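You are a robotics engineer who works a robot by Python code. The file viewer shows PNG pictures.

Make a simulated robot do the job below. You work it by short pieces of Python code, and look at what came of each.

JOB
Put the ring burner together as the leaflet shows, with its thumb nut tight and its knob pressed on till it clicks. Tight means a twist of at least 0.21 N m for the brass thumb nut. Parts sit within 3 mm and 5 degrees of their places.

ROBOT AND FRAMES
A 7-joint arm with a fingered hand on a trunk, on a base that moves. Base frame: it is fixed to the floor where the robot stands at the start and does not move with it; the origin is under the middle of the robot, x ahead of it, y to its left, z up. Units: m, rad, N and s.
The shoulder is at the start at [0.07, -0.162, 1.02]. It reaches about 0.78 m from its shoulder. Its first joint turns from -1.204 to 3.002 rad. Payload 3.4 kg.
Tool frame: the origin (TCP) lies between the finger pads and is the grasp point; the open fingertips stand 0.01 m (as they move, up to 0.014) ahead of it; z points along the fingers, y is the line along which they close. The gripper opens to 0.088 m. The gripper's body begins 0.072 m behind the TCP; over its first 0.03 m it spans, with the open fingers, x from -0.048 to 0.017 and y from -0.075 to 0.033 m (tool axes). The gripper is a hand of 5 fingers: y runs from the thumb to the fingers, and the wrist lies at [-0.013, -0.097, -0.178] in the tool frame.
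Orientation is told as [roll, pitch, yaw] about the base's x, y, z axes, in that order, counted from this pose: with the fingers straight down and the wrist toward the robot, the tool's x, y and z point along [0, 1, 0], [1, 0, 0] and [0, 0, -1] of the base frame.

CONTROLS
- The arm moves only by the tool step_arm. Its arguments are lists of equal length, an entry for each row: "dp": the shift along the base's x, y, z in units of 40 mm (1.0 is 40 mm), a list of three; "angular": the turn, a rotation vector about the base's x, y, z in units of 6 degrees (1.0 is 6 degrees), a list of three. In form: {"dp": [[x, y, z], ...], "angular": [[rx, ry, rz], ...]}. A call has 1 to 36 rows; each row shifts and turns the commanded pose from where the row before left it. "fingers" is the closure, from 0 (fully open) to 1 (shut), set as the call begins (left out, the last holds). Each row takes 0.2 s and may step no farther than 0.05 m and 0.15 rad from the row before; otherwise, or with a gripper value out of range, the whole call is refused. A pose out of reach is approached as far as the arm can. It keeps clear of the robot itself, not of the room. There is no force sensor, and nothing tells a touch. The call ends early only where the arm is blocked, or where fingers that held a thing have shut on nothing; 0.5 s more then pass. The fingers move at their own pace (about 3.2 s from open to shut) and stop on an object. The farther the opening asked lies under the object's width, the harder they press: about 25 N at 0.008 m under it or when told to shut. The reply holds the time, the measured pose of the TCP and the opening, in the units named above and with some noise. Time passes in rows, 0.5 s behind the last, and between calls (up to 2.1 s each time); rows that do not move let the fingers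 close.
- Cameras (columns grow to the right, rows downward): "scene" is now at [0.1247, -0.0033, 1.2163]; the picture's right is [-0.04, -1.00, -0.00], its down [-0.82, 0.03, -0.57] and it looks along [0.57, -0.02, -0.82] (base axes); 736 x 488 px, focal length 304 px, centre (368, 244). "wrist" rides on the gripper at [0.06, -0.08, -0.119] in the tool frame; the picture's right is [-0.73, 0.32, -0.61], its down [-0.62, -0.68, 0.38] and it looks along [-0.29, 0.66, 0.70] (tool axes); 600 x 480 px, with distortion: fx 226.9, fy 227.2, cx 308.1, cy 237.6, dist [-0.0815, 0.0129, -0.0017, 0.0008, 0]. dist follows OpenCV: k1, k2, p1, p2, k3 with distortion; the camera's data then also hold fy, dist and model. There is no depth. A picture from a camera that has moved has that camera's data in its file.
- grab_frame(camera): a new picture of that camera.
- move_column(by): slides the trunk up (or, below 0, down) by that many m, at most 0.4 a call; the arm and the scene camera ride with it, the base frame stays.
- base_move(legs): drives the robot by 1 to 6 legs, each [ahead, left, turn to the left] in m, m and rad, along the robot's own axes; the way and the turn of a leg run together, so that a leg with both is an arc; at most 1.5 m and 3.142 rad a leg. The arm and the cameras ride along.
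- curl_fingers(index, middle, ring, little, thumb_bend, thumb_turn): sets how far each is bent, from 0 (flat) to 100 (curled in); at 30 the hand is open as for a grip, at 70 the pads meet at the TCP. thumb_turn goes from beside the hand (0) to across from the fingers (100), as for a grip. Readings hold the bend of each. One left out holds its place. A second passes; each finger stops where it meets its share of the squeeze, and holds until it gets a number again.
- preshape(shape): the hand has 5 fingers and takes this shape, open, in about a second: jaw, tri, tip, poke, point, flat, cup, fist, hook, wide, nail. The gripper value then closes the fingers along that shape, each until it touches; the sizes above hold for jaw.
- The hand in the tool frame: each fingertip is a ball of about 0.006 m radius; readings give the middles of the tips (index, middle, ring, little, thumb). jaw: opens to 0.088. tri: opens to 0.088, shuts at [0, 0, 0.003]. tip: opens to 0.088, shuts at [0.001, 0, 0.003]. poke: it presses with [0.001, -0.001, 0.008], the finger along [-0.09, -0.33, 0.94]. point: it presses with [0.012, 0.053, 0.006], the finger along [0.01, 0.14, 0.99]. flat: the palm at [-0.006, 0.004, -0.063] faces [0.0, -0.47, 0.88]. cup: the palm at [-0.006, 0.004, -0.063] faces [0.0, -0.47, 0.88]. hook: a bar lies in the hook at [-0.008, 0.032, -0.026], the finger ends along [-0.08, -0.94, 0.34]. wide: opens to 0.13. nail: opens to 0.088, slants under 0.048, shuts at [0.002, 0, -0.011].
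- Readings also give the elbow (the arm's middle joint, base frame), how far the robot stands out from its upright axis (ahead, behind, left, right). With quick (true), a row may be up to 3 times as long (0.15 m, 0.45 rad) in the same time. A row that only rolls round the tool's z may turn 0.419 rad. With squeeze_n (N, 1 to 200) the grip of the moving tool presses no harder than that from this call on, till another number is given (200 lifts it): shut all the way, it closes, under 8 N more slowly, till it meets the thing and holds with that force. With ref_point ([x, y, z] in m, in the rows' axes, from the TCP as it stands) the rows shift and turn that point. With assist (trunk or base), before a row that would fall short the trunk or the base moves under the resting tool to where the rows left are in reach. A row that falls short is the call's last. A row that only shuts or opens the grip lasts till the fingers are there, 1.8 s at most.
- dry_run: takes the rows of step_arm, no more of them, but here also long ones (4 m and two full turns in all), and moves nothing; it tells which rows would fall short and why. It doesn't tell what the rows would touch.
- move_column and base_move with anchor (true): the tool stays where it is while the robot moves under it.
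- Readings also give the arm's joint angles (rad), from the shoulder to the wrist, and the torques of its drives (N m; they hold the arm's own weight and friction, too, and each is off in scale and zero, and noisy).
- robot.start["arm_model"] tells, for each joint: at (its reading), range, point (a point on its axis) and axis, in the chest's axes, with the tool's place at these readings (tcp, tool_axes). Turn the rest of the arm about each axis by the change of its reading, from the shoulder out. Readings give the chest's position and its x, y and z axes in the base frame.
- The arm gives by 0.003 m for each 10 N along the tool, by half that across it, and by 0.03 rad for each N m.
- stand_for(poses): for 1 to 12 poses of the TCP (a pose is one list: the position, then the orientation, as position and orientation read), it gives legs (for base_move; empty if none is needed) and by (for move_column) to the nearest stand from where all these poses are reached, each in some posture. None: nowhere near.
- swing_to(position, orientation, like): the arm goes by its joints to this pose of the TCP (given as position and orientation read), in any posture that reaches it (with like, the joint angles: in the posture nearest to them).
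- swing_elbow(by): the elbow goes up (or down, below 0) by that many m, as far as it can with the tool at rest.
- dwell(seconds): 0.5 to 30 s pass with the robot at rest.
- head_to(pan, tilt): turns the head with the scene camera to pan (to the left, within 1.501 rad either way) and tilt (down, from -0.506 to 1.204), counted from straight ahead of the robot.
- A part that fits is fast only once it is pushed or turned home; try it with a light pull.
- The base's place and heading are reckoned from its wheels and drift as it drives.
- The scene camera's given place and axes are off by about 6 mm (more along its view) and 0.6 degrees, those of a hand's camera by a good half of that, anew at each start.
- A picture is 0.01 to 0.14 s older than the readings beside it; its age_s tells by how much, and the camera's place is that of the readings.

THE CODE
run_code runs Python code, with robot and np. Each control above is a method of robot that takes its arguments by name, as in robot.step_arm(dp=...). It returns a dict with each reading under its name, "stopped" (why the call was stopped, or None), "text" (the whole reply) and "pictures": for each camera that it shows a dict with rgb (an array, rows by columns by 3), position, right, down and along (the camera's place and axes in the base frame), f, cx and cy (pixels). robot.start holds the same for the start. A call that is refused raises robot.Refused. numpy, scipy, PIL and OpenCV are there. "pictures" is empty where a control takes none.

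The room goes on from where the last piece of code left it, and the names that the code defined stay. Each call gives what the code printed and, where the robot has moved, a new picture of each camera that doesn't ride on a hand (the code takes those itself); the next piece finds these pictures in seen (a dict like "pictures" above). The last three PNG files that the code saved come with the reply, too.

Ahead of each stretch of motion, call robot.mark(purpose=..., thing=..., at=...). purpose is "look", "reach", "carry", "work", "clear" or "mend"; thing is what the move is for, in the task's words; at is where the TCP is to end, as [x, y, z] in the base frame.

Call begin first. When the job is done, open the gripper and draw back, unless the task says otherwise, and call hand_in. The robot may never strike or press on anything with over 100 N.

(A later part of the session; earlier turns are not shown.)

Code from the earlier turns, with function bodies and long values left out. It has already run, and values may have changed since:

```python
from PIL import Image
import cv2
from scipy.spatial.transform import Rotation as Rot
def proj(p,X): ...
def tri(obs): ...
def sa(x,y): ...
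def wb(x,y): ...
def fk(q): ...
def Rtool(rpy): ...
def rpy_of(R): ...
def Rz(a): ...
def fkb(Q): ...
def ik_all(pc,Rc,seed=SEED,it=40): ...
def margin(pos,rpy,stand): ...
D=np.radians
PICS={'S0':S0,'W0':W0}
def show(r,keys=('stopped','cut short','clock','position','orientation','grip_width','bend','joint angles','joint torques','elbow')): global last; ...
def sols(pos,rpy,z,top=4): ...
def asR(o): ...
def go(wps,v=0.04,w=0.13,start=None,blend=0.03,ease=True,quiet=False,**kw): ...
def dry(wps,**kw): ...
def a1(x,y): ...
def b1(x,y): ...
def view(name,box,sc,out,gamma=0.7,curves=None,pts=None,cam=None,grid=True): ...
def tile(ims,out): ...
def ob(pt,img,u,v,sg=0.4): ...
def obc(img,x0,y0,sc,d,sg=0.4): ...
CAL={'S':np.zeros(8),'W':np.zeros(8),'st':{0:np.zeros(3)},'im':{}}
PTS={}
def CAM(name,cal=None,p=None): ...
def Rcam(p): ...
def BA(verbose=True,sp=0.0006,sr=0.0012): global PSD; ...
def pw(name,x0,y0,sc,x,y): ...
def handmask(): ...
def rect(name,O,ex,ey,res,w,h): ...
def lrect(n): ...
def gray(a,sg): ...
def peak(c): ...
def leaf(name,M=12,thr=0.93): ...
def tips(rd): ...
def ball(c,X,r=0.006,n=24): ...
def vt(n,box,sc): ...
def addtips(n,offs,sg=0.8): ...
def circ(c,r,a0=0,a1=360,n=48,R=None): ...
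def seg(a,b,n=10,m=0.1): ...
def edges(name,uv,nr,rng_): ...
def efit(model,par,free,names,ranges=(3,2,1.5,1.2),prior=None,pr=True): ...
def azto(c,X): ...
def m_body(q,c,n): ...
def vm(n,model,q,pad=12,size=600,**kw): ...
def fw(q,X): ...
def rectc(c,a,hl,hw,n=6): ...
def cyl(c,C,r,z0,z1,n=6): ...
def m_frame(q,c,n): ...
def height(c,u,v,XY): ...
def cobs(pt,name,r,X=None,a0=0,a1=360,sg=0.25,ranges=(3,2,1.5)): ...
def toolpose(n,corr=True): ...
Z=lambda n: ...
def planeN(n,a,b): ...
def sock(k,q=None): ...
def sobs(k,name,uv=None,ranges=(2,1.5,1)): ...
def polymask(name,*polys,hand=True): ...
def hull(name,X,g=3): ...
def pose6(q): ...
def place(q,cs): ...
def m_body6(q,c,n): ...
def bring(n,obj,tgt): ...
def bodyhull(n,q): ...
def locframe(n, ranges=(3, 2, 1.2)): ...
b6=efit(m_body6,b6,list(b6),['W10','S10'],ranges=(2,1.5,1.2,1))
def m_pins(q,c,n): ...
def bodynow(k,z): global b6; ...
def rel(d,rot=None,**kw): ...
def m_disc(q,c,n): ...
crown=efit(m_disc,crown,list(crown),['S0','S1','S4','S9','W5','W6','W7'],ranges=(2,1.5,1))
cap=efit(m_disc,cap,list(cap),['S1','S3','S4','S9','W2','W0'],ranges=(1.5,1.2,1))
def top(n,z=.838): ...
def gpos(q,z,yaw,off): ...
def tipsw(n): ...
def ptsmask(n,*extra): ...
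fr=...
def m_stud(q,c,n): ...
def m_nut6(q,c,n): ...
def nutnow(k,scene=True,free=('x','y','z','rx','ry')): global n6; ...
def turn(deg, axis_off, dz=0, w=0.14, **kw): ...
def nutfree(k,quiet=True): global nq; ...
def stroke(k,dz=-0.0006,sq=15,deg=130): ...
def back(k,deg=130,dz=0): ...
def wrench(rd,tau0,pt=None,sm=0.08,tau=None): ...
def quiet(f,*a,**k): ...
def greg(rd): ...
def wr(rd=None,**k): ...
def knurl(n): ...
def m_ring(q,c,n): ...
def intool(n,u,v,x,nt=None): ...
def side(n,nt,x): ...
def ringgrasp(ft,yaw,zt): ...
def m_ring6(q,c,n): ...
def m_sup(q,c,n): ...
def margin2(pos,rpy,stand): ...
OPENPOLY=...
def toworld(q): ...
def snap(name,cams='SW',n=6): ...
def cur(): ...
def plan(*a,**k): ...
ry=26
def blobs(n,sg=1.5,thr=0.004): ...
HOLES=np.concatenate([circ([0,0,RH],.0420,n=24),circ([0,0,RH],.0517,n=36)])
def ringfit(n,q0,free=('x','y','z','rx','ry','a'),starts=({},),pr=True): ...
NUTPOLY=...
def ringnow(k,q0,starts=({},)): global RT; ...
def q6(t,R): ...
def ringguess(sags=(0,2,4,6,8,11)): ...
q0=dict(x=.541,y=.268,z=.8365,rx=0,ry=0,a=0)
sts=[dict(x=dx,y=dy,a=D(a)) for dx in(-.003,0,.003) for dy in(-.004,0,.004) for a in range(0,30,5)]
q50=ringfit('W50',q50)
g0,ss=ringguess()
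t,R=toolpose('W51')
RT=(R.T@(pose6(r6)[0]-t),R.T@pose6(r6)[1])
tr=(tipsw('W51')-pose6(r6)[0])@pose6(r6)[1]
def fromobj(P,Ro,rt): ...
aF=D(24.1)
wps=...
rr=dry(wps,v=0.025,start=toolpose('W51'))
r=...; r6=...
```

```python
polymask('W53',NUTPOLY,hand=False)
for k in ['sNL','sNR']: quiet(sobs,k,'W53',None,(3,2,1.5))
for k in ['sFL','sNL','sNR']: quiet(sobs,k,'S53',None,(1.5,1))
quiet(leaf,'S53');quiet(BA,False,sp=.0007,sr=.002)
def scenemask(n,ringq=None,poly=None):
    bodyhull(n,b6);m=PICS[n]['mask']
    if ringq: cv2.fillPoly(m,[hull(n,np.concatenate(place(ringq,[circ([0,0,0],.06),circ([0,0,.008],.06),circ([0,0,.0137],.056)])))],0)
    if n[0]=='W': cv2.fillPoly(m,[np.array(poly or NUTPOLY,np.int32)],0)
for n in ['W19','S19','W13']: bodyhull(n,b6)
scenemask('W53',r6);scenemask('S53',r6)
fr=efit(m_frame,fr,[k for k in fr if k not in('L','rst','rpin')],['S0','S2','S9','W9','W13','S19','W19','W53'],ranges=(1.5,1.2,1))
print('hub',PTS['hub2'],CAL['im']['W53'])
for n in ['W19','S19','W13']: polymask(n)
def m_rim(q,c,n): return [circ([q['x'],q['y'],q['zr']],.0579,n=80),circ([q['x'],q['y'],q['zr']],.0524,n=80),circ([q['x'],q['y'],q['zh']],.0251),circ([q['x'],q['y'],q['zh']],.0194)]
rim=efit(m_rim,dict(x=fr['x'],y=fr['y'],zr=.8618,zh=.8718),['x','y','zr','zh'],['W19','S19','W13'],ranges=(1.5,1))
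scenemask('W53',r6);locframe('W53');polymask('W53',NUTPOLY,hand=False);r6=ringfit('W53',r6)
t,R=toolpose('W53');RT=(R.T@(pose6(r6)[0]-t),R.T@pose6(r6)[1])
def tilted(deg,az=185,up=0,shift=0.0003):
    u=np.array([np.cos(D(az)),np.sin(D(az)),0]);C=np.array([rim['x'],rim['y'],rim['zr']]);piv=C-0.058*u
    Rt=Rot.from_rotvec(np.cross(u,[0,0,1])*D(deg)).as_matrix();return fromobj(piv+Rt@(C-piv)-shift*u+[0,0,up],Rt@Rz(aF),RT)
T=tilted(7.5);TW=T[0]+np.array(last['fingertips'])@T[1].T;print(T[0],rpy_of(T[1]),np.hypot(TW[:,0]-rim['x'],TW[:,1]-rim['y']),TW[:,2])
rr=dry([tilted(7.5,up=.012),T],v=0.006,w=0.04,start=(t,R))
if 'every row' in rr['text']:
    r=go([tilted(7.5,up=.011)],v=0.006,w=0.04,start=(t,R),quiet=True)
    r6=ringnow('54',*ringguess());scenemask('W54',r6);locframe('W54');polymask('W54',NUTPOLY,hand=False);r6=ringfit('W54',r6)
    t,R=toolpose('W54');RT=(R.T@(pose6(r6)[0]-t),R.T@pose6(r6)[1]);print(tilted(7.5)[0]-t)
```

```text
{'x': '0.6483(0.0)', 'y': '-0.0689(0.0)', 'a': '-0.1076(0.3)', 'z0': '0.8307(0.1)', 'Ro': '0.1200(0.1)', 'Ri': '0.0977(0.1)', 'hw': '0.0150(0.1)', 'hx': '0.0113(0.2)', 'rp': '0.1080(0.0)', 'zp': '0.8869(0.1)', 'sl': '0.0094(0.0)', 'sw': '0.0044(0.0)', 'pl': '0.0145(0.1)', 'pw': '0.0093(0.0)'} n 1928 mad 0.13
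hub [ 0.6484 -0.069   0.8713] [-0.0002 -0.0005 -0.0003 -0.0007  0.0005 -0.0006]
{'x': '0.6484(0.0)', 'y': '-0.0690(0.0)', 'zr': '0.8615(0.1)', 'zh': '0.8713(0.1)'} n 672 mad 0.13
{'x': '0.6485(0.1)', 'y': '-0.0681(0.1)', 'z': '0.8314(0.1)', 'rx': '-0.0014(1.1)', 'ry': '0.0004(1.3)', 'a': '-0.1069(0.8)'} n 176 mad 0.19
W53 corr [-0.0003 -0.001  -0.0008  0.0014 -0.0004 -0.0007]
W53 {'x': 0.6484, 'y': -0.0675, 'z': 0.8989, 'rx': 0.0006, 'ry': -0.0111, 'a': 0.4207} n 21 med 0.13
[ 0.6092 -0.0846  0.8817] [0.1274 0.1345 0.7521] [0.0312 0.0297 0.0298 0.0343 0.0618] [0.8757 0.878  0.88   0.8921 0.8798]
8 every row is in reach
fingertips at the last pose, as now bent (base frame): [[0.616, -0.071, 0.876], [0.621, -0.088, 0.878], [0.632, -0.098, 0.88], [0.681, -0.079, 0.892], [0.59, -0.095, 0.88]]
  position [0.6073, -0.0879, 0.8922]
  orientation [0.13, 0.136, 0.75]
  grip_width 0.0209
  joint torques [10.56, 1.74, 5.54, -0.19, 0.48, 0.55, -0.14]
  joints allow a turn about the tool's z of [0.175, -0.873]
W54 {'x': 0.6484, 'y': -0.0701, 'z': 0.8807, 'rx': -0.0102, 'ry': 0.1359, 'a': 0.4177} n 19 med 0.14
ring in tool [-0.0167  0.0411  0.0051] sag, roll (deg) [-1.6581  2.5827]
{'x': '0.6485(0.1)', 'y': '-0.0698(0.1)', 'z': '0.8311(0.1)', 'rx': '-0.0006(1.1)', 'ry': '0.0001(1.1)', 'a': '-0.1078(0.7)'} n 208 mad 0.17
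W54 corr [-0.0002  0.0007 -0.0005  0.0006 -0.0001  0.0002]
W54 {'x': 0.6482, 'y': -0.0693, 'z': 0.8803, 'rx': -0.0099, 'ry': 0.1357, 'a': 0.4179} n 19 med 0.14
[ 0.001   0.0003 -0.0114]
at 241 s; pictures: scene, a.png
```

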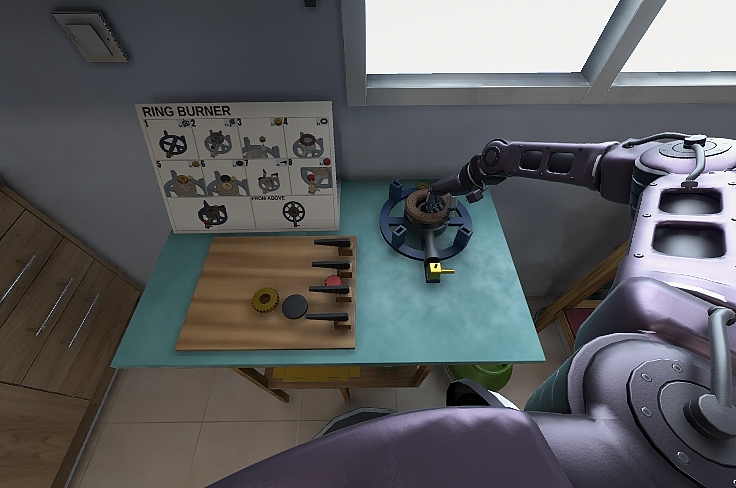

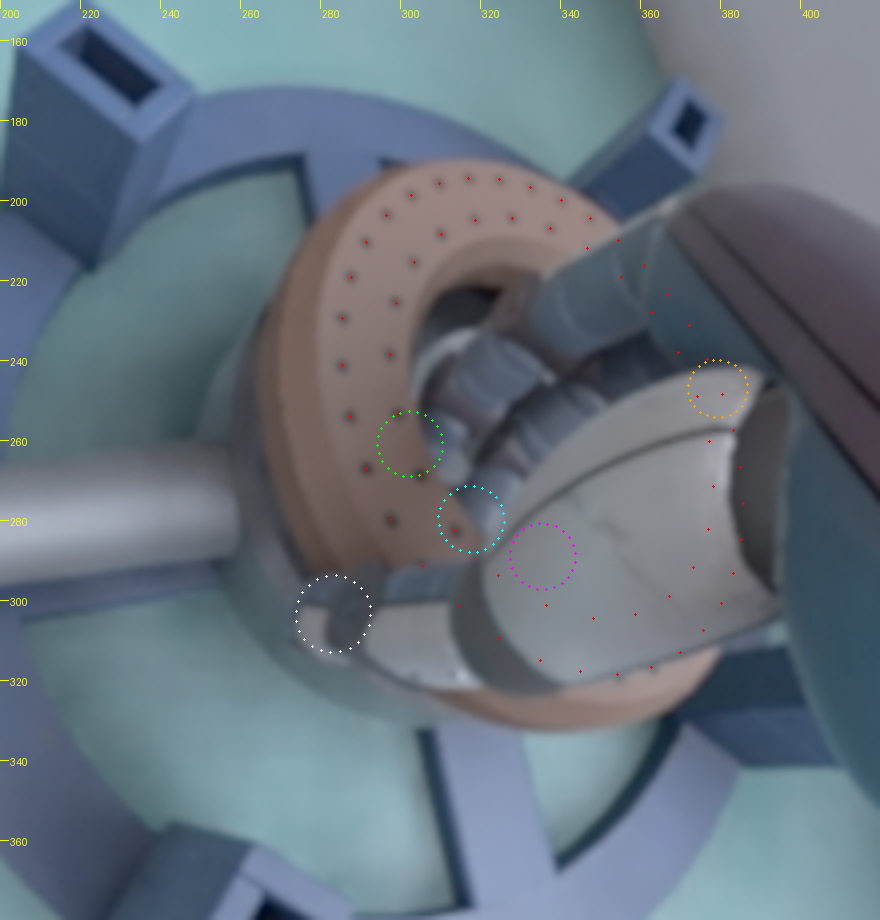

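```python
def ringloc(k,*g):
    global r6,RT,t,R
    r6=quiet(ringnow,k,*g);n='W'+k;scenemask(n,r6);quiet(locframe,n);polymask(n,NUTPOLY,hand=False);r6=ringfit(n,r6)
    t,R=toolpose(n);RT=(R.T@(pose6(r6)[0]-t),R.T@pose6(r6)[1]);print('ring in tool',RT[0],np.degrees(np.arcsin(RT[1][[1,0],2])))
T=tilted(7.5)
r=go([(T[0]+[-.0005,0,.004],T[1]),T],v=0.003,blend=0,start=(t,R),quiet=True);print(last['fingertips']);w=wr(pt=[0,0,0],sm=.3)
ringloc('55',*ringguess((0,-2,-4)));print(tilted(7.5)[0]-t)
```

```text
position [0.6087, -0.0875, 0.8822]
  orientation [0.124, 0.133, 0.75]
  grip_width 0.0209
  joint torques [10.54, 1.21, 5.12, -0.13, 0.44, 0.58, -0.11]
  joints allow a turn about the tool's z of [0.175, -0.873]
[[0.0062, 0.018, 0.0044], [-0.0096, 0.0107, 0.0011], [-0.0243, 0.0111, -0.0029], [-0.0403, 0.0579, -0.0236], [0.006, -0.018, 0.0052]]
  hand exerts F [ 1.3 -0.1  2.3] M [0.244 0.14  0.136] sd [1.46 0.81 1.32 0.2  0.25 0.12]
W55 {'x': 0.6482, 'y': -0.0703, 'z': 0.8695, 'rx': -0.0154, 'ry': 0.1384, 'a': 0.4143} n 20 med 0.11
ring in tool [-0.0165  0.0403  0.0047] [-1.224   2.3715]
[ 0.001   0.0012 -0.0008]
at 243 s; pictures: scene, a.png
```

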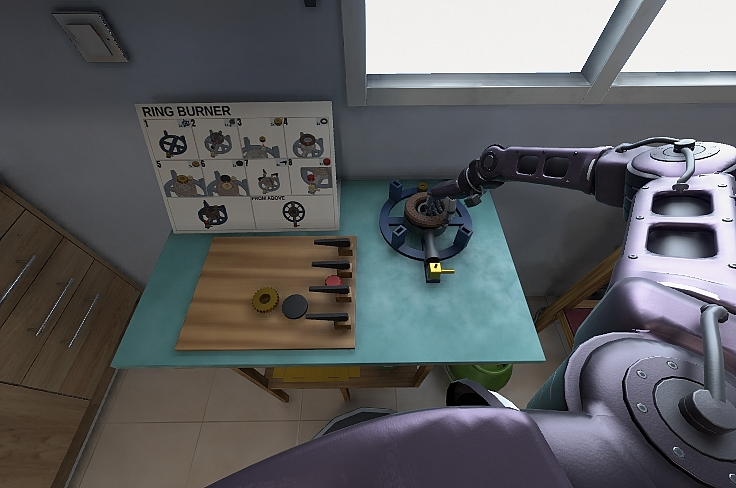

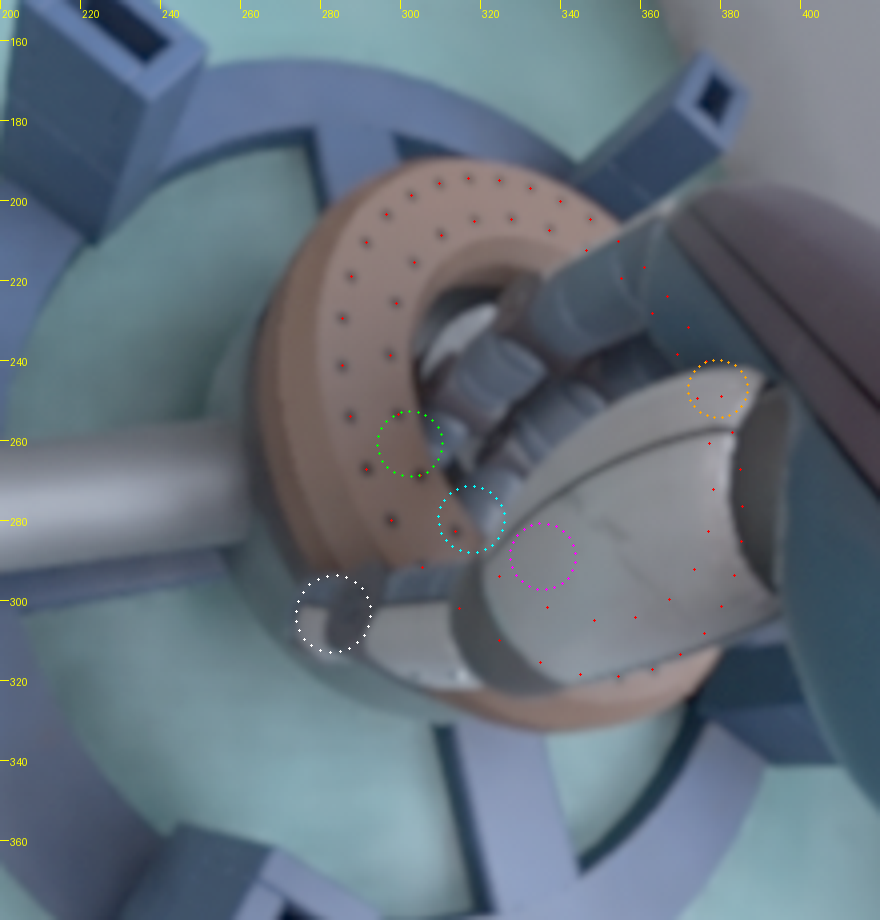

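```python
RT=(np.array([-.0166,.0409,.0049]),Rot.from_euler('x',D(-0.35)).as_matrix()@RT[1]);print(np.degrees(np.arcsin(RT[1][[1,0],2])))
if np.degrees(np.arcsin(RT[1][1,2]))>-1.2: RT=(RT[0],Rot.from_euler('x',D(0.7)).as_matrix()@RT[1])
T=tilted(6.8,up=-0.0003);print(T[0]-t)
r=go([T],v=0.0012,w=0.01,start=(t,R),quiet=True,ease=False);print(last['fingertips']);w=wr(pt=[0,0,0],sm=.3)
ringloc('56',*ringguess((0,-2,-4)))
robot.mark(purpose='clear',thing='flame ring',at=(t+[0,0,.04]).round(4).tolist())
r=robot.curl_fingers(index=53,middle=57,ring=57,thumb_bend=50);show(r,('bend','fingertips'));w=wr(pt=[0,0,0],sm=.3)
qF=dict(x=rim['x'],y=rim['y'],z=rim['zr'],rx=0,ry=0,a=aF)
ringloc('57',qF,[dict(z=.058*a_,ry=a_,a=D(b_)) for a_ in(0,.03,.07,.11) for b_ in(-4,0,4,8)])
view('S57',(370,165,490,290),8,'b.png')
```

```text
[-1.5737  2.3715]
[ 0.0004  0.0009 -0.0018]
  position [0.6095, -0.0859, 0.8805]
  orientation [0.116, 0.116, 0.758]
  grip_width 0.0208
  joint torques [10.82, 1.15, 4.62, -0.02, 0.38, 0.79, -0.13]
  joints allow a turn about the tool's z of [0.0, -0.873]
[[0.0062, 0.0177, 0.0027], [-0.0096, 0.0107, 0.0011], [-0.0236, 0.0096, -0.0039], [-0.0403, 0.0579, -0.0236], [0.006, -0.018, 0.0052]]
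  hand exerts F [1.5 0.5 0.6] M [ 0.218 -0.076  0.054] sd [1.48 0.81 1.36 0.2  0.25 0.12]
W56 {'x': 0.6493, 'y': -0.0689, 'z': 0.8687, 'rx': -0.0064, 'ry': 0.1134, 'a': 0.4303} n 21 med 0.14
ring in tool [-0.0165  0.0406  0.0047] [-1.6373  2.4752]
  bend [54.0, 57.0, 56.0, 12.0, 43.0, 100.0]
  fingertips [[0.006, 0.0246, 0.0031], [-0.0107, 0.021, 0.002], [-0.0246, 0.0235, -0.0042], [-0.0403, 0.0579, -0.0236], [-0.0027, -0.0375, 0.0024]]
  hand exerts F [ 4.7  0.9 -6.8] M [ 0.087 -0.012 -0.067] sd [1.48 0.82 1.36 0.2  0.25 0.12]
W57 {'x': 0.648, 'y': -0.0687, 'z': 0.8611, 'rx': 0.0009, 'ry': 0.0047, 'a': 0.5217} n 24 med 0.16
ring in tool [-0.0181  0.0424  0.0157] [-6.3399  5.9305]
at 245 s; pictures: scene, a.png, b.png
```

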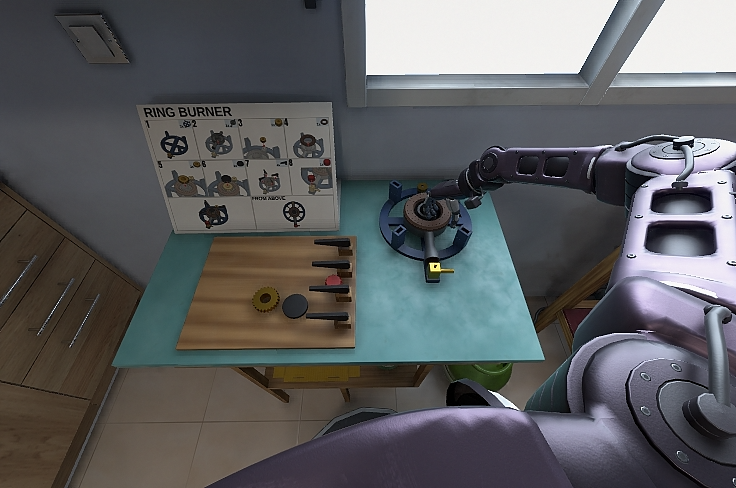

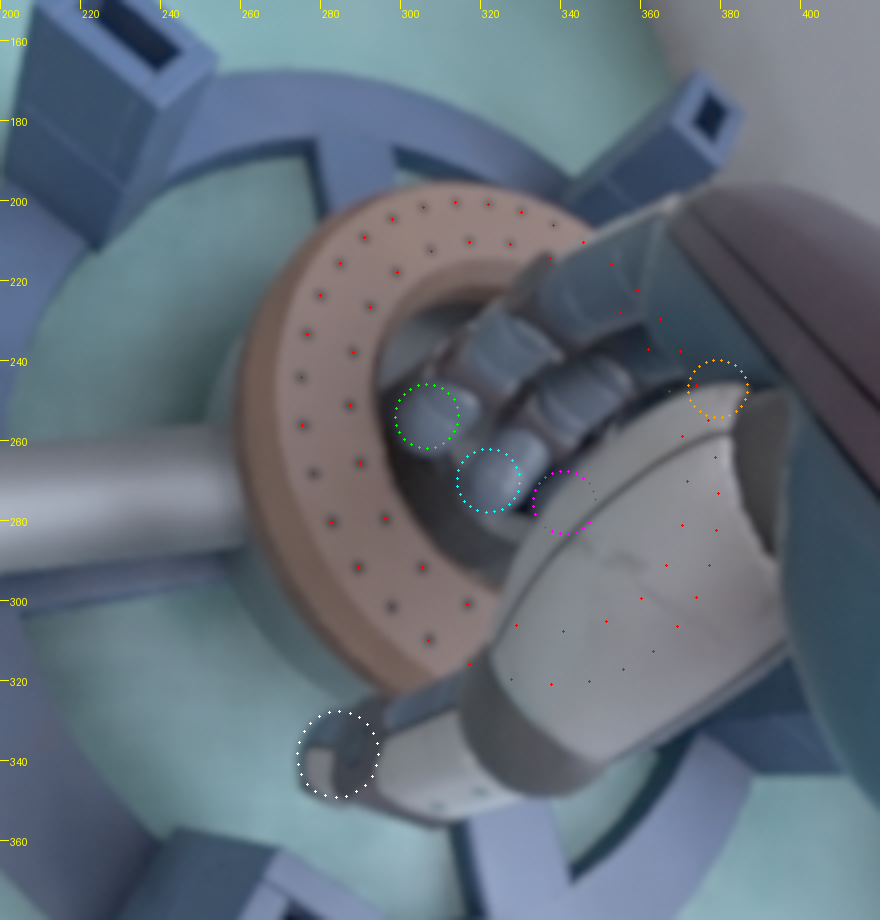

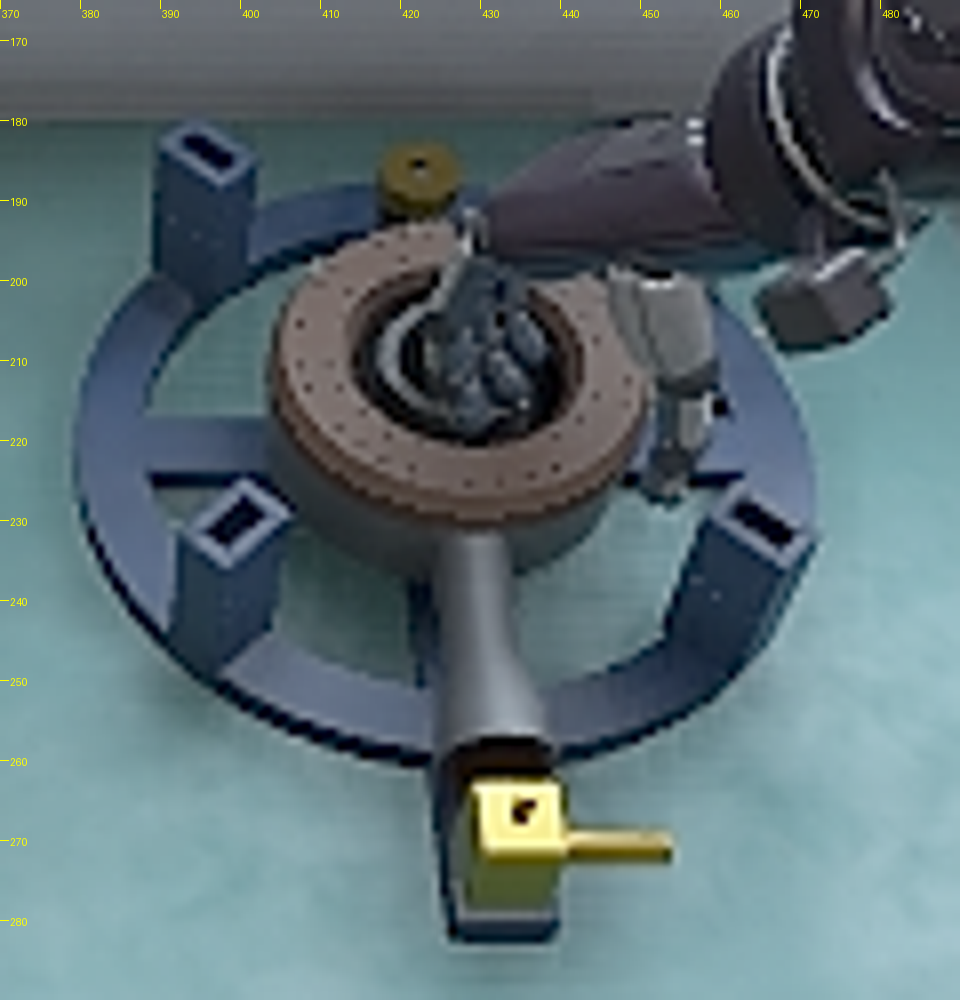

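```python
ringQ=dict(r6)
def locscene(n,extra=()):
    scenemask(n,ringQ);quiet(locframe,n,(2,1.5,1));polymask(n,hand=False)
locscene('S57');crown=efit(m_disc,crown,['x','y'],['W47','W48'],ranges=(2,1.5,1));efit(m_disc,crown,['x','y'],['S57'],ranges=(1.5,1))
cy=22;gc=gpos(crown,crown['zt']-0.0012,cy,[0.004,0.0003,0])
wps=[(t+[0,0.005,0.05],35),([0.50,0.25,0.925],cy),(gc+[0,0,0.055],cy),(gc+[0,0,0.028],cy)]
rr=dry(wps,v=0.035,start=(t,R))
if 'every row' in rr['text']:
    r=rel([0,0,0.02],v=0.01,ease=False,quiet=True)
    robot.mark(purpose='reach',thing='brass crown',at=gc.round(4).tolist())
    snap('58','W')
    r=go(wps,v=0.035,blend=0.022,start=toolpose('W58'),fingers=0.2);print(last['fingertips'],last['shape'])
    snap('59');polymask('W59',OPENPOLY)
    c2=efit(m_disc,crown,['x','y'],['W59'],ranges=(4,3,2,1.2))
    vm('W59',lambda q,c,n:m_disc(q,c,n)+[ball(c,X) for X in tipsw(n)],c2,pad=30,size=900).save('a.png')
```

```text
{'x': '0.4596(0.1)', 'y': '0.3220(0.1)'} n 97 mad 0.23
{'x': '0.4599(0.3)', 'y': '0.3226(0.2)'} n 90 mad 0.21
17 every row is in reach
fingertips at the last pose, as now bent (base frame): [[0.481, 0.339, 0.868], [0.485, 0.322, 0.869], [0.493, 0.31, 0.875], [0.53, 0.307, 0.895], [0.428, 0.308, 0.87]]
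  position [0.6093, -0.0854, 0.8996]
  orientation [0.112, 0.121, 0.756]
  grip_width 0.0399
  joint torques [9.75, 1.31, 3.83, 0.23, 0.16, 0.42, -0.07]
  joints allow a turn about the tool's z of [0.175, -0.873]
  clock 250.3
  position [0.46, 0.3232, 0.8746]
  orientation [0.002, 0.006, 0.381]
  grip_width 0.0694
  bend [38.0, 38.0, 38.0, 40.0, 39.0, 99.0]
  joint angles [1.325, 0.117, -1.995, 1.744, 0.553, -1.274, 1.826]
  joint torques [10.74, -1.47, 4.24, 1.13, -0.3, -0.02, -0.14]
  elbow [0.4434, 0.0465, 1.1596]
  joints allow a turn about the tool's z of [1.222, -1.222]
[[0.0048, 0.0409, 0.0032], [-0.0095, 0.0406, 0.0035], [-0.0237, 0.0411, 0.001], [-0.0346, 0.0401, -0.0122], [0.0001, -0.0419, 0.0024]] jaw
{'x': '0.4590(0.1)', 'y': '0.3228(0.1)'} n 53 mad 0.17
at 250 s; pictures: scene, a.png
```

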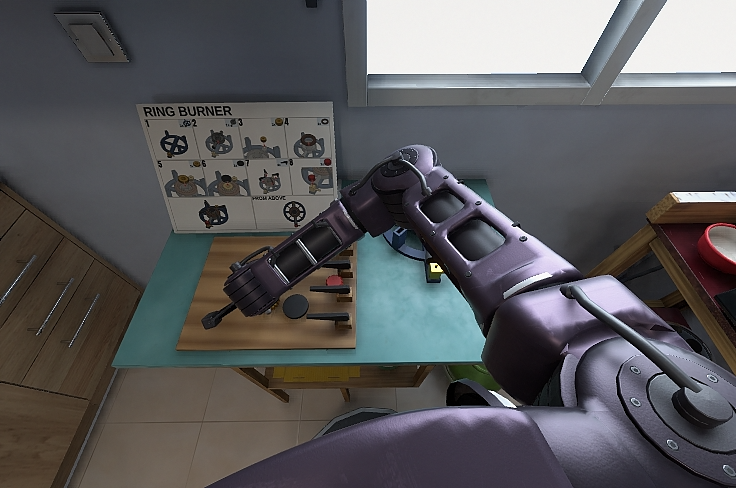

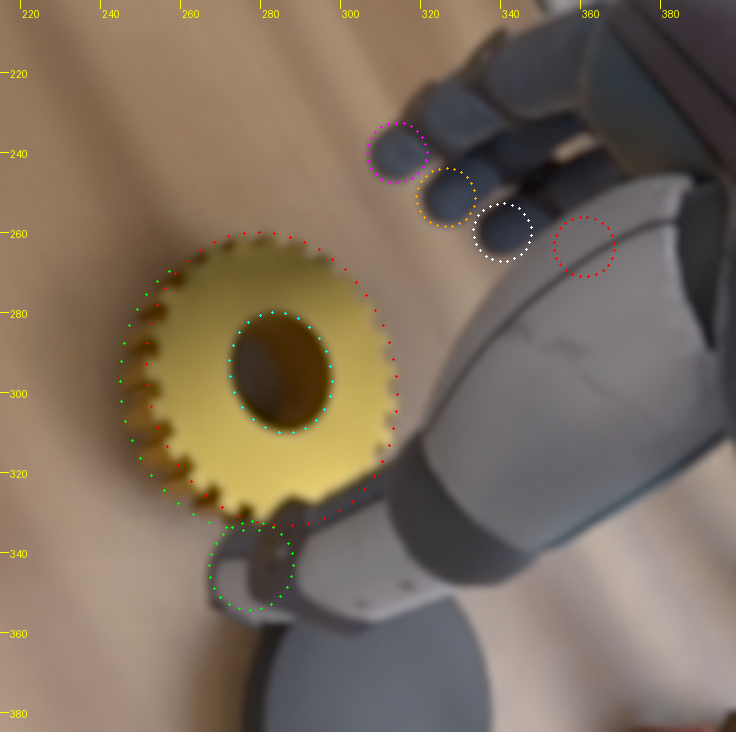

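```python
c2=efit(m_disc,crown,['x','y','z' if False else 'x'][:2],['W59'],ranges=(3,2,1.2),pr=False)
def m_d6(g,occl=True):
    def f(q,c,n):
        a=azto(c,[q['x'],q['y']])-np.degrees(q['a']);o=[circ([0,0,0],g['r'],n=72),circ([0,0,g['zb']-g['zt']],g['r'],a-70,a+70,30)]
        if 'rh' in g:o.append(circ([0,0,0],g['rh'],n=60))
        return place(q,o)
    return f
m_cr=m_d6(crown)
c6=efit(m_cr,dict(x=c2['x'],y=c2['y'],z=crown['zt'],rx=0,ry=0,a=0),['x','y','z'],['W59'],ranges=(2,1.2),prior=dict(z=.0005))
gc=gpos(c6,c6['z']-0.0015,cy,[0.004,0.0003,0])
r=go([(gc,cy)],v=0.011,start=toolpose('W59'),quiet=True)
r=robot.step_arm(**Z(1),fingers=1.0,squeeze_n=16);show(r,('grip_width','fingertips','bend'))
snap('60','W')
HUBPOLY=[(299,246),(312,224),(335,204),(365,192),(395,190),(440,208),(520,243),(600,218),(600,480),(470,480),(448,400),(425,365),(392,322),(345,350),(300,346),(273,330),(274,310),(314,305),(322,280),(318,266),(302,260)]
polymask('W60',HUBPOLY,hand=False)
c6=efit(m_cr,c6,['x','y','z','rx','ry'],['W60'],ranges=(4,3,2,1.2),prior=dict(z=.001))
t,R=toolpose('W60');CT=(R.T@(pose6(c6)[0]-t),R.T@pose6(c6)[1]);print(CT[0])
vm('W60',lambda q,c,n:m_cr(q,c,n)+[ball(c,X) for X in tipsw(n)],c6,pad=20,size=900).save('a.png')
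```

```text
{'x': '0.4594(0.3)', 'y': '0.3228(0.1)', 'z': '0.8483(0.5)'} n 94 mad 0.11
  position [0.4586, 0.3246, 0.8462]
  orientation [-0.002, -0.001, 0.38]
  grip_width 0.0694
  joint torques [10.63, -1.13, 3.98, 1.64, -0.44, -0.19, -0.05]
  joints allow a turn about the tool's z of [1.222, -2.618]
  grip_width 0.0468
  bend [48.0, 47.0, 52.0, 53.0, 49.0, 100.0]
  fingertips [[0.0051, 0.0294, 0.0036], [-0.0089, 0.0316, 0.0035], [-0.0232, 0.0253, 0.0006], [-0.0352, 0.0278, -0.0099], [0.0007, -0.0305, 0.003]]
  joints allow a turn about the tool's z of [1.222, -2.618]
{'x': '0.4602(0.7)', 'y': '0.3238(0.2)', 'z': '0.8482(0.8)', 'rx': '-0.0142(23.0)', 'ry': '0.0003(12.8)'} n 68 mad 0.08
[-0.0048  0.0008 -0.0018]
at 253 s; pictures: scene, a.png
```

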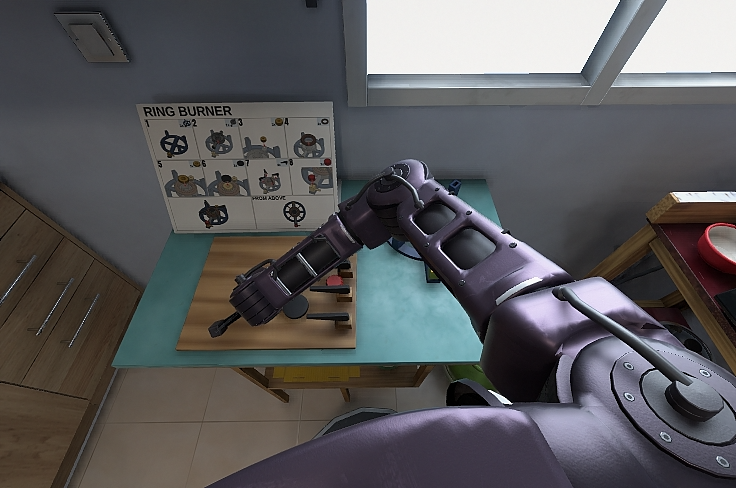

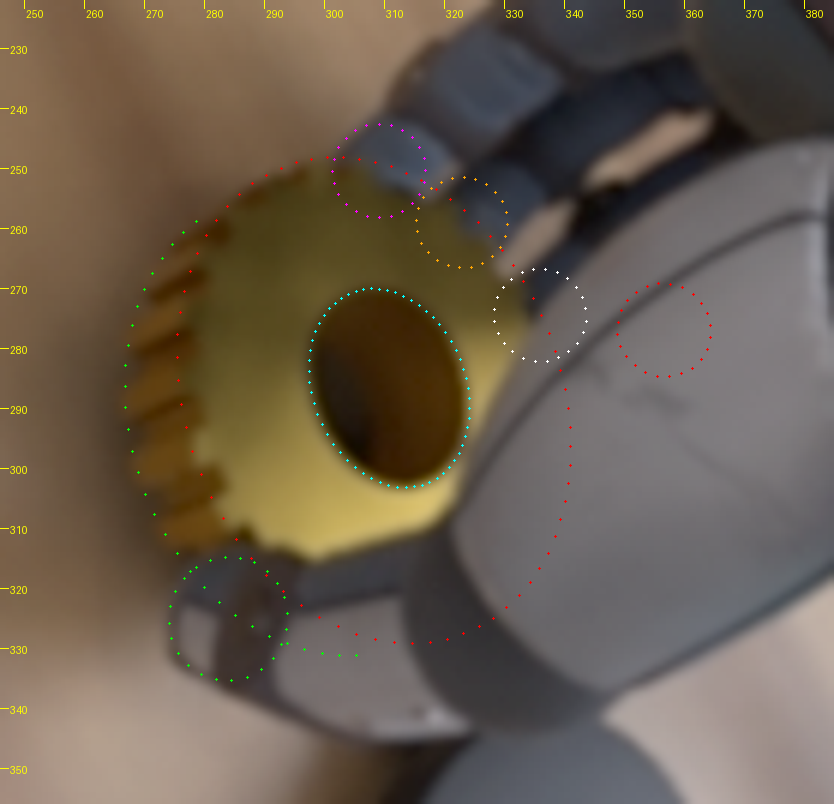

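```python
zc=rim['zh']+crown['zt']-crown['zb'];print(zc)
pc=np.array([rim['x'],rim['y'],zc])-asR(cy-1)@CT[0]
wps=[(t+[0.005,0,0.075],cy+2),([0.57,0.10,0.93],cy),(pc+[-.003,.006,0.05],cy-1),(pc+[0,0,0.018],cy-1)]
rr=dry(wps,v=0.032,start=(t,R))
if 'every row' in rr['text']:
    robot.mark(purpose='carry',thing='brass crown',at=pc.round(4).tolist())
    r=go(wps,v=0.032,blend=0.022,start=(t,R));print(last['fingertips'])
    snap('61');scenemask('W61',ringQ,HUBPOLY);locframe('W61');locscene('S61');polymask('W61',HUBPOLY,hand=False)
    ringfit('W61',ringQ)
    t,R=toolpose('W61');c6=efit(m_cr,q6(t+R@CT[0],R@CT[1]),['x','y','z','rx','ry'],['W61'],ranges=(3,2,1.2),prior=dict(z=.001));print(R.T@(pose6(c6)[0]-t))
    tile([vm('W61',m_cr,c6,pad=50,size=900),vm('S61',m_cr,c6,pad=25,size=800)],'a.png')
```

```text
0.8828014790062749
19 every row is in reach
fingertips at the last pose, as now bent (base frame): [[0.671, -0.054, 0.896], [0.678, -0.066, 0.896], [0.678, -0.081, 0.899], [0.683, -0.093, 0.909], [0.617, -0.078, 0.896]]
  clock 258.4
  position [0.6465, -0.0682, 0.8989]
  orientation [0.0, -0.006, 0.365]
  grip_width 0.0446
  bend [49.0, 47.0, 52.0, 54.0, 52.0, 100.0]
  joint angles [1.515, 1.07, -2.122, 1.518, 1.052, -0.391, 0.74]
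  joint torques [9.92, -0.11, 4.61, 0.12, -0.1, 0.49, -0.05]
  elbow [0.3743, -0.2262, 1.2258]
  joints allow a turn about the tool's z of [2.269, 0.0]
[[0.0051, 0.0294, 0.0036], [-0.0105, 0.0302, 0.0047], [-0.0232, 0.0253, 0.0006], [-0.0358, 0.0265, -0.0101], [0.0001, -0.0298, 0.0031]]
{'x': '0.6479(0.1)', 'y': '-0.0684(0.0)', 'z': '0.8308(0.1)', 'rx': '-0.0017(0.9)', 'ry': '0.0014(0.9)', 'a': '-0.1097(0.7)'} n 202 mad 0.09
W61 corr [ 0.     -0.001  -0.0002  0.0017 -0.0014  0.002 ]
W61 {'x': 0.648, 'y': -0.0688, 'z': 0.8612, 'rx': 0.0009, 'ry': 0.0038, 'a': 0.5244} n 37 med 0.13
{'x': '0.6479(0.5)', 'y': '-0.0708(0.1)', 'z': '0.9008(0.7)', 'rx': '0.0006(15.8)', 'ry': '0.0039(12.9)'} n 74 mad 0.09
[-0.0048 -0.     -0.0022]
at 258 s; pictures: scene, a.png
```

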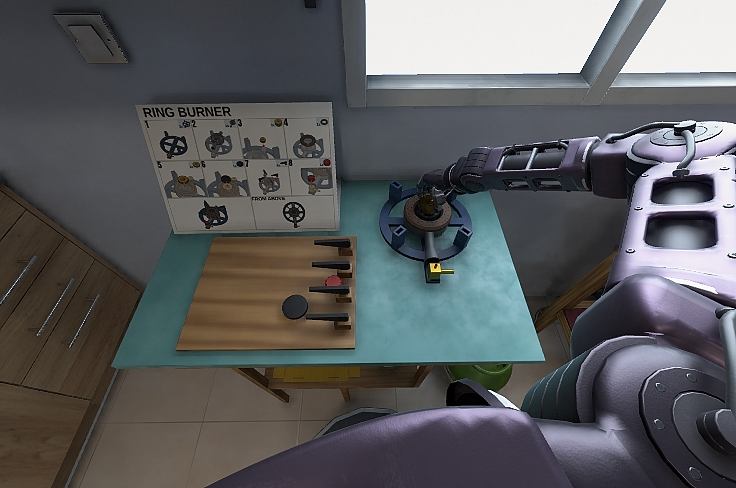

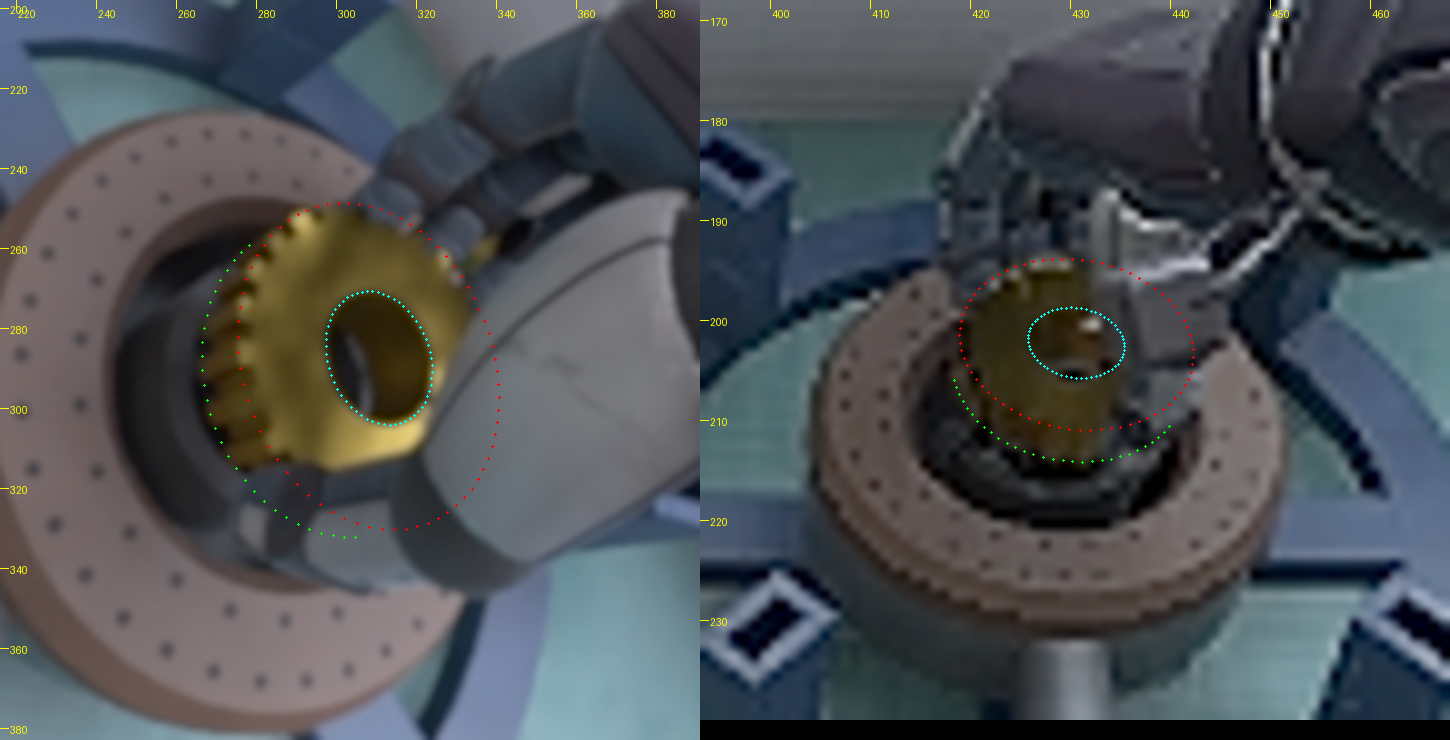

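```python
def discnow(k,model,CT,poly,free=('x','y','z','rx','ry'),out='a.png',pz=.001):
    global t,R
    snap(k);n='W'+k;scenemask(n,ringQ,poly);quiet(locframe,n);locscene('S'+k);polymask(n,poly,hand=False)
    t,R=toolpose(n);q=efit(model,q6(t+R@CT[0],R@CT[1]),list(free),[n],ranges=(4,3,2,1.2),prior=dict(z=pz));print('in tool',R.T@(pose6(q)[0]-t))
    tile([vm(n,model,q,pad=40,size=900),vm('S'+k,model,q,pad=25,size=700)],out);return q
CT=(np.array([-.0048,0.0001,-.0021]),R.T)
def axis_to(z,CT,xy=None): return np.r_[[rim['x'],rim['y']] if xy is None else xy,z]-R@CT[0]
r=go([(axis_to(zc+.0105,CT),None)],v=0.004,start=(t,R),quiet=True,ease=False)
c6=discnow('62',m_cr,CT,HUBPOLY)
r=go([(axis_to(zc+.0095,CT),None),(axis_to(zc+.0012,CT),None)],v=0.002,blend=0,start=(t,R),quiet=True);w=wr(pt=[0,0,0],sm=.1)
c6=discnow('63',m_cr,CT,HUBPOLY)
```

```text
position [0.6455, -0.0656, 0.8908]
  orientation [0.0, -0.006, 0.365]
  grip_width 0.0446
  joint torques [9.98, 0.23, 4.66, -0.16, -0.15, 0.55, -0.04]
  joints allow a turn about the tool's z of [2.269, 0.0]
{'x': '0.6480(0.6)', 'y': '-0.0687(0.1)', 'z': '0.8943(0.8)', 'rx': '-0.0166(14.2)', 'ry': '0.0189(12.8)'} n 71 mad 0.08
in tool [-0.0044 -0.0005 -0.003 ]
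  position [0.646, -0.0667, 0.8823]
  orientation [-0.001, -0.006, 0.365]
  grip_width 0.0447
  joint torques [9.94, 0.44, 4.53, -0.15, -0.13, 0.55, -0.02]
  joints allow a turn about the tool's z of [2.269, 0.0]
  hand exerts F [ 2.7  0.7 -1.4] M [-0.016 -0.016 -0.067] sd [1.34 0.7  1.68 0.09 0.1  0.07]
{'x': '0.6476(0.7)', 'y': '-0.0693(0.2)', 'z': '0.8857(0.8)', 'rx': '-0.0169(14.7)', 'ry': '0.0152(13.0)'} n 66 mad 0.07
in tool [-0.0045 -0.0005 -0.003 ]
at 261 s; pictures: scene, a.png
```

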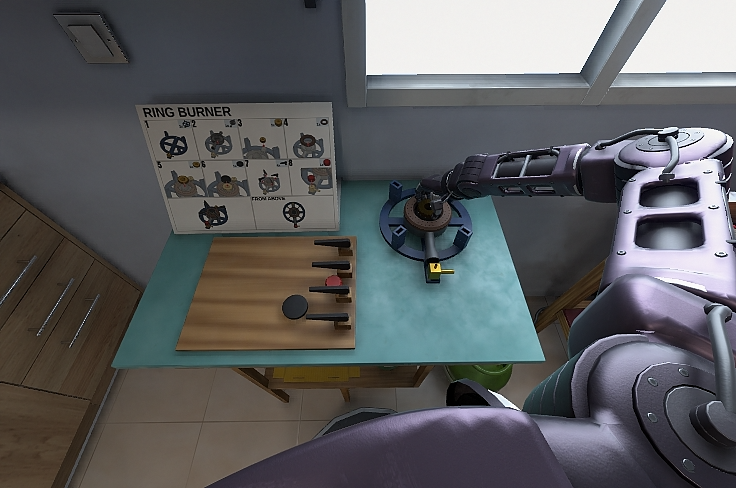

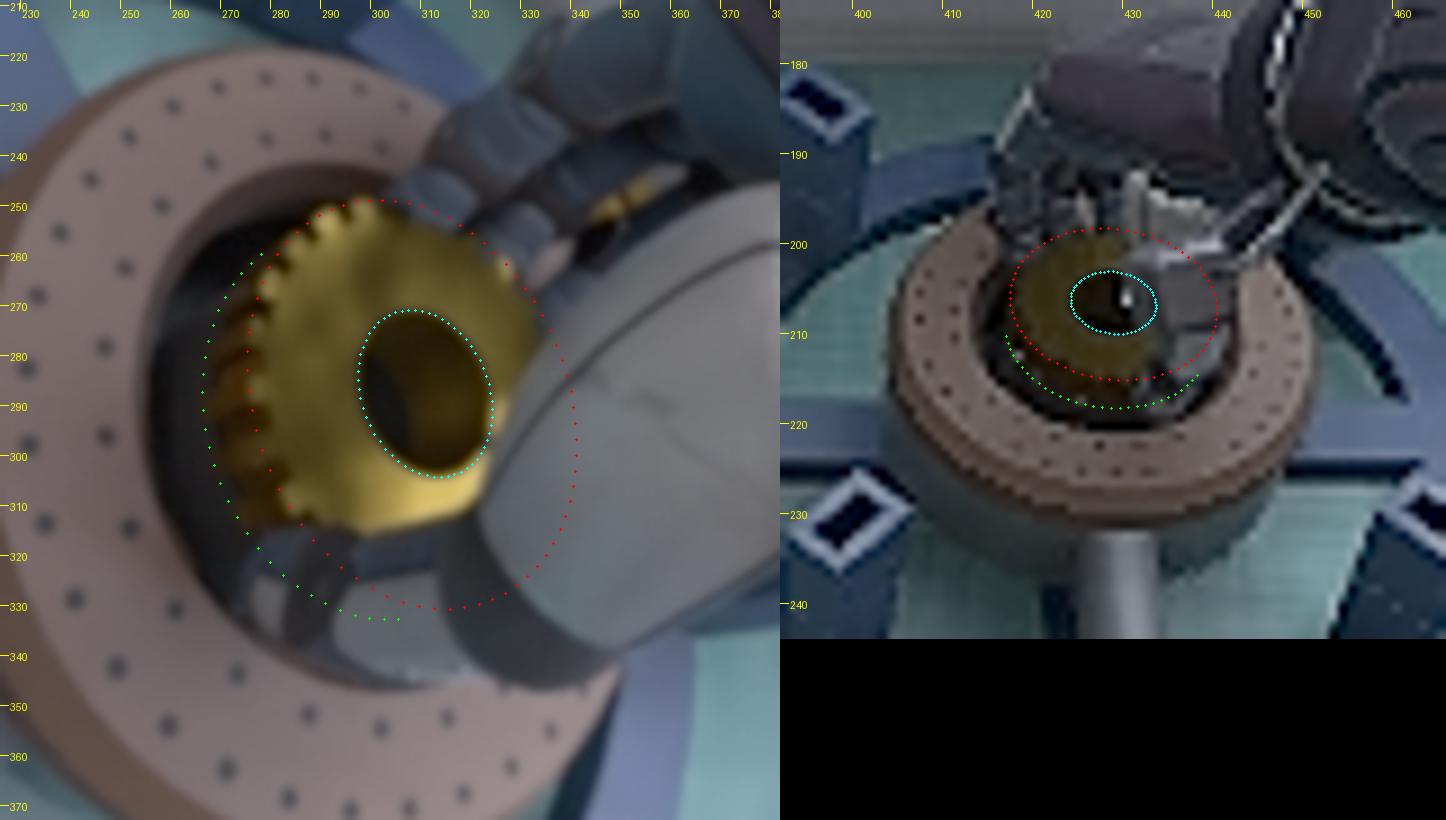

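```python
robot.mark(purpose='clear',thing='brass crown',at=(t+[0,0,.03]).round(4).tolist())
r=robot.step_arm(**Z(1),fingers=0.31);show(r,('grip_width','fingertips'));w=wr(pt=[0,0,0],sm=.1)
r=rel([0,0,0.028],v=0.012,quiet=True)
CT2=(np.array([-.0048,0,.0275]),CT[1])
c6=discnow('64',m_cr,CT2,OPENPOLY,pz=.003)
c6=efit(m_cr,c6,['x','y','z','rx','ry'],['W64','S64'],ranges=(1.5,1));print(zc);ringfit('W64',ringQ)
efit(m_disc,cap,['x','y'],['S64'],ranges=(1.5,1))
cap=efit(m_disc,cap,list(cap),['S1','S9','W2','W14','W15','W47','W48'],ranges=(2,1.5,1))
tile([vm(n,m_disc,cap,size=600) for n in ['W14','W48','W15']],'b.png')
```

```text
grip_width 0.0676
  fingertips [[0.0052, 0.0455, 0.0026], [-0.0092, 0.0452, 0.003], [-0.0229, 0.0361, 0.0003], [-0.0362, 0.038, -0.0109], [-0.001, -0.0345, 0.0038]]
  joints allow a turn about the tool's z of [2.269, 0.0]
  hand exerts F [-4.9 -1.  -6. ] M [-0.017  0.01  -0.071] sd [1.34 0.7  1.67 0.09 0.1  0.07]
  position [0.647, -0.0673, 0.9102]
  orientation [-0.001, -0.005, 0.364]
  grip_width 0.0595
  joint torques [9.92, 0.4, 4.07, 0.23, 0.02, 0.47, -0.12]
  joints allow a turn about the tool's z of [2.269, 0.0]
{'x': '0.6493(0.5)', 'y': '-0.0688(0.2)', 'z': '0.8833(0.7)', 'rx': '0.0018(15.8)', 'ry': '-0.0098(16.9)'} n 111 mad 0.22
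in tool [-0.0047  0.001   0.0269]
{'x': '0.6486(0.4)', 'y': '-0.0686(0.1)', 'z': '0.8843(0.6)', 'rx': '0.0103(12.1)', 'ry': '0.0147(11.5)'} n 251 mad 0.17
0.8828014790062749
W64 {'x': 0.6481, 'y': -0.0688, 'z': 0.8615, 'rx': -0.0064, 'ry': -0.0044, 'a': 0.5219} n 33 med 0.23
{'x': '0.4375(0.2)', 'y': '0.2596(0.2)'} n 70 mad 0.12
{'x': '0.4388(0.1)', 'y': '0.2600(0.1)', 'zt': '0.8444(0.1)', 'zb': '0.8366(0.2)', 'r': '0.0266(0.0)'} n 421 mad 0.18
at 263 s; pictures: scene, a.png, b.png
```

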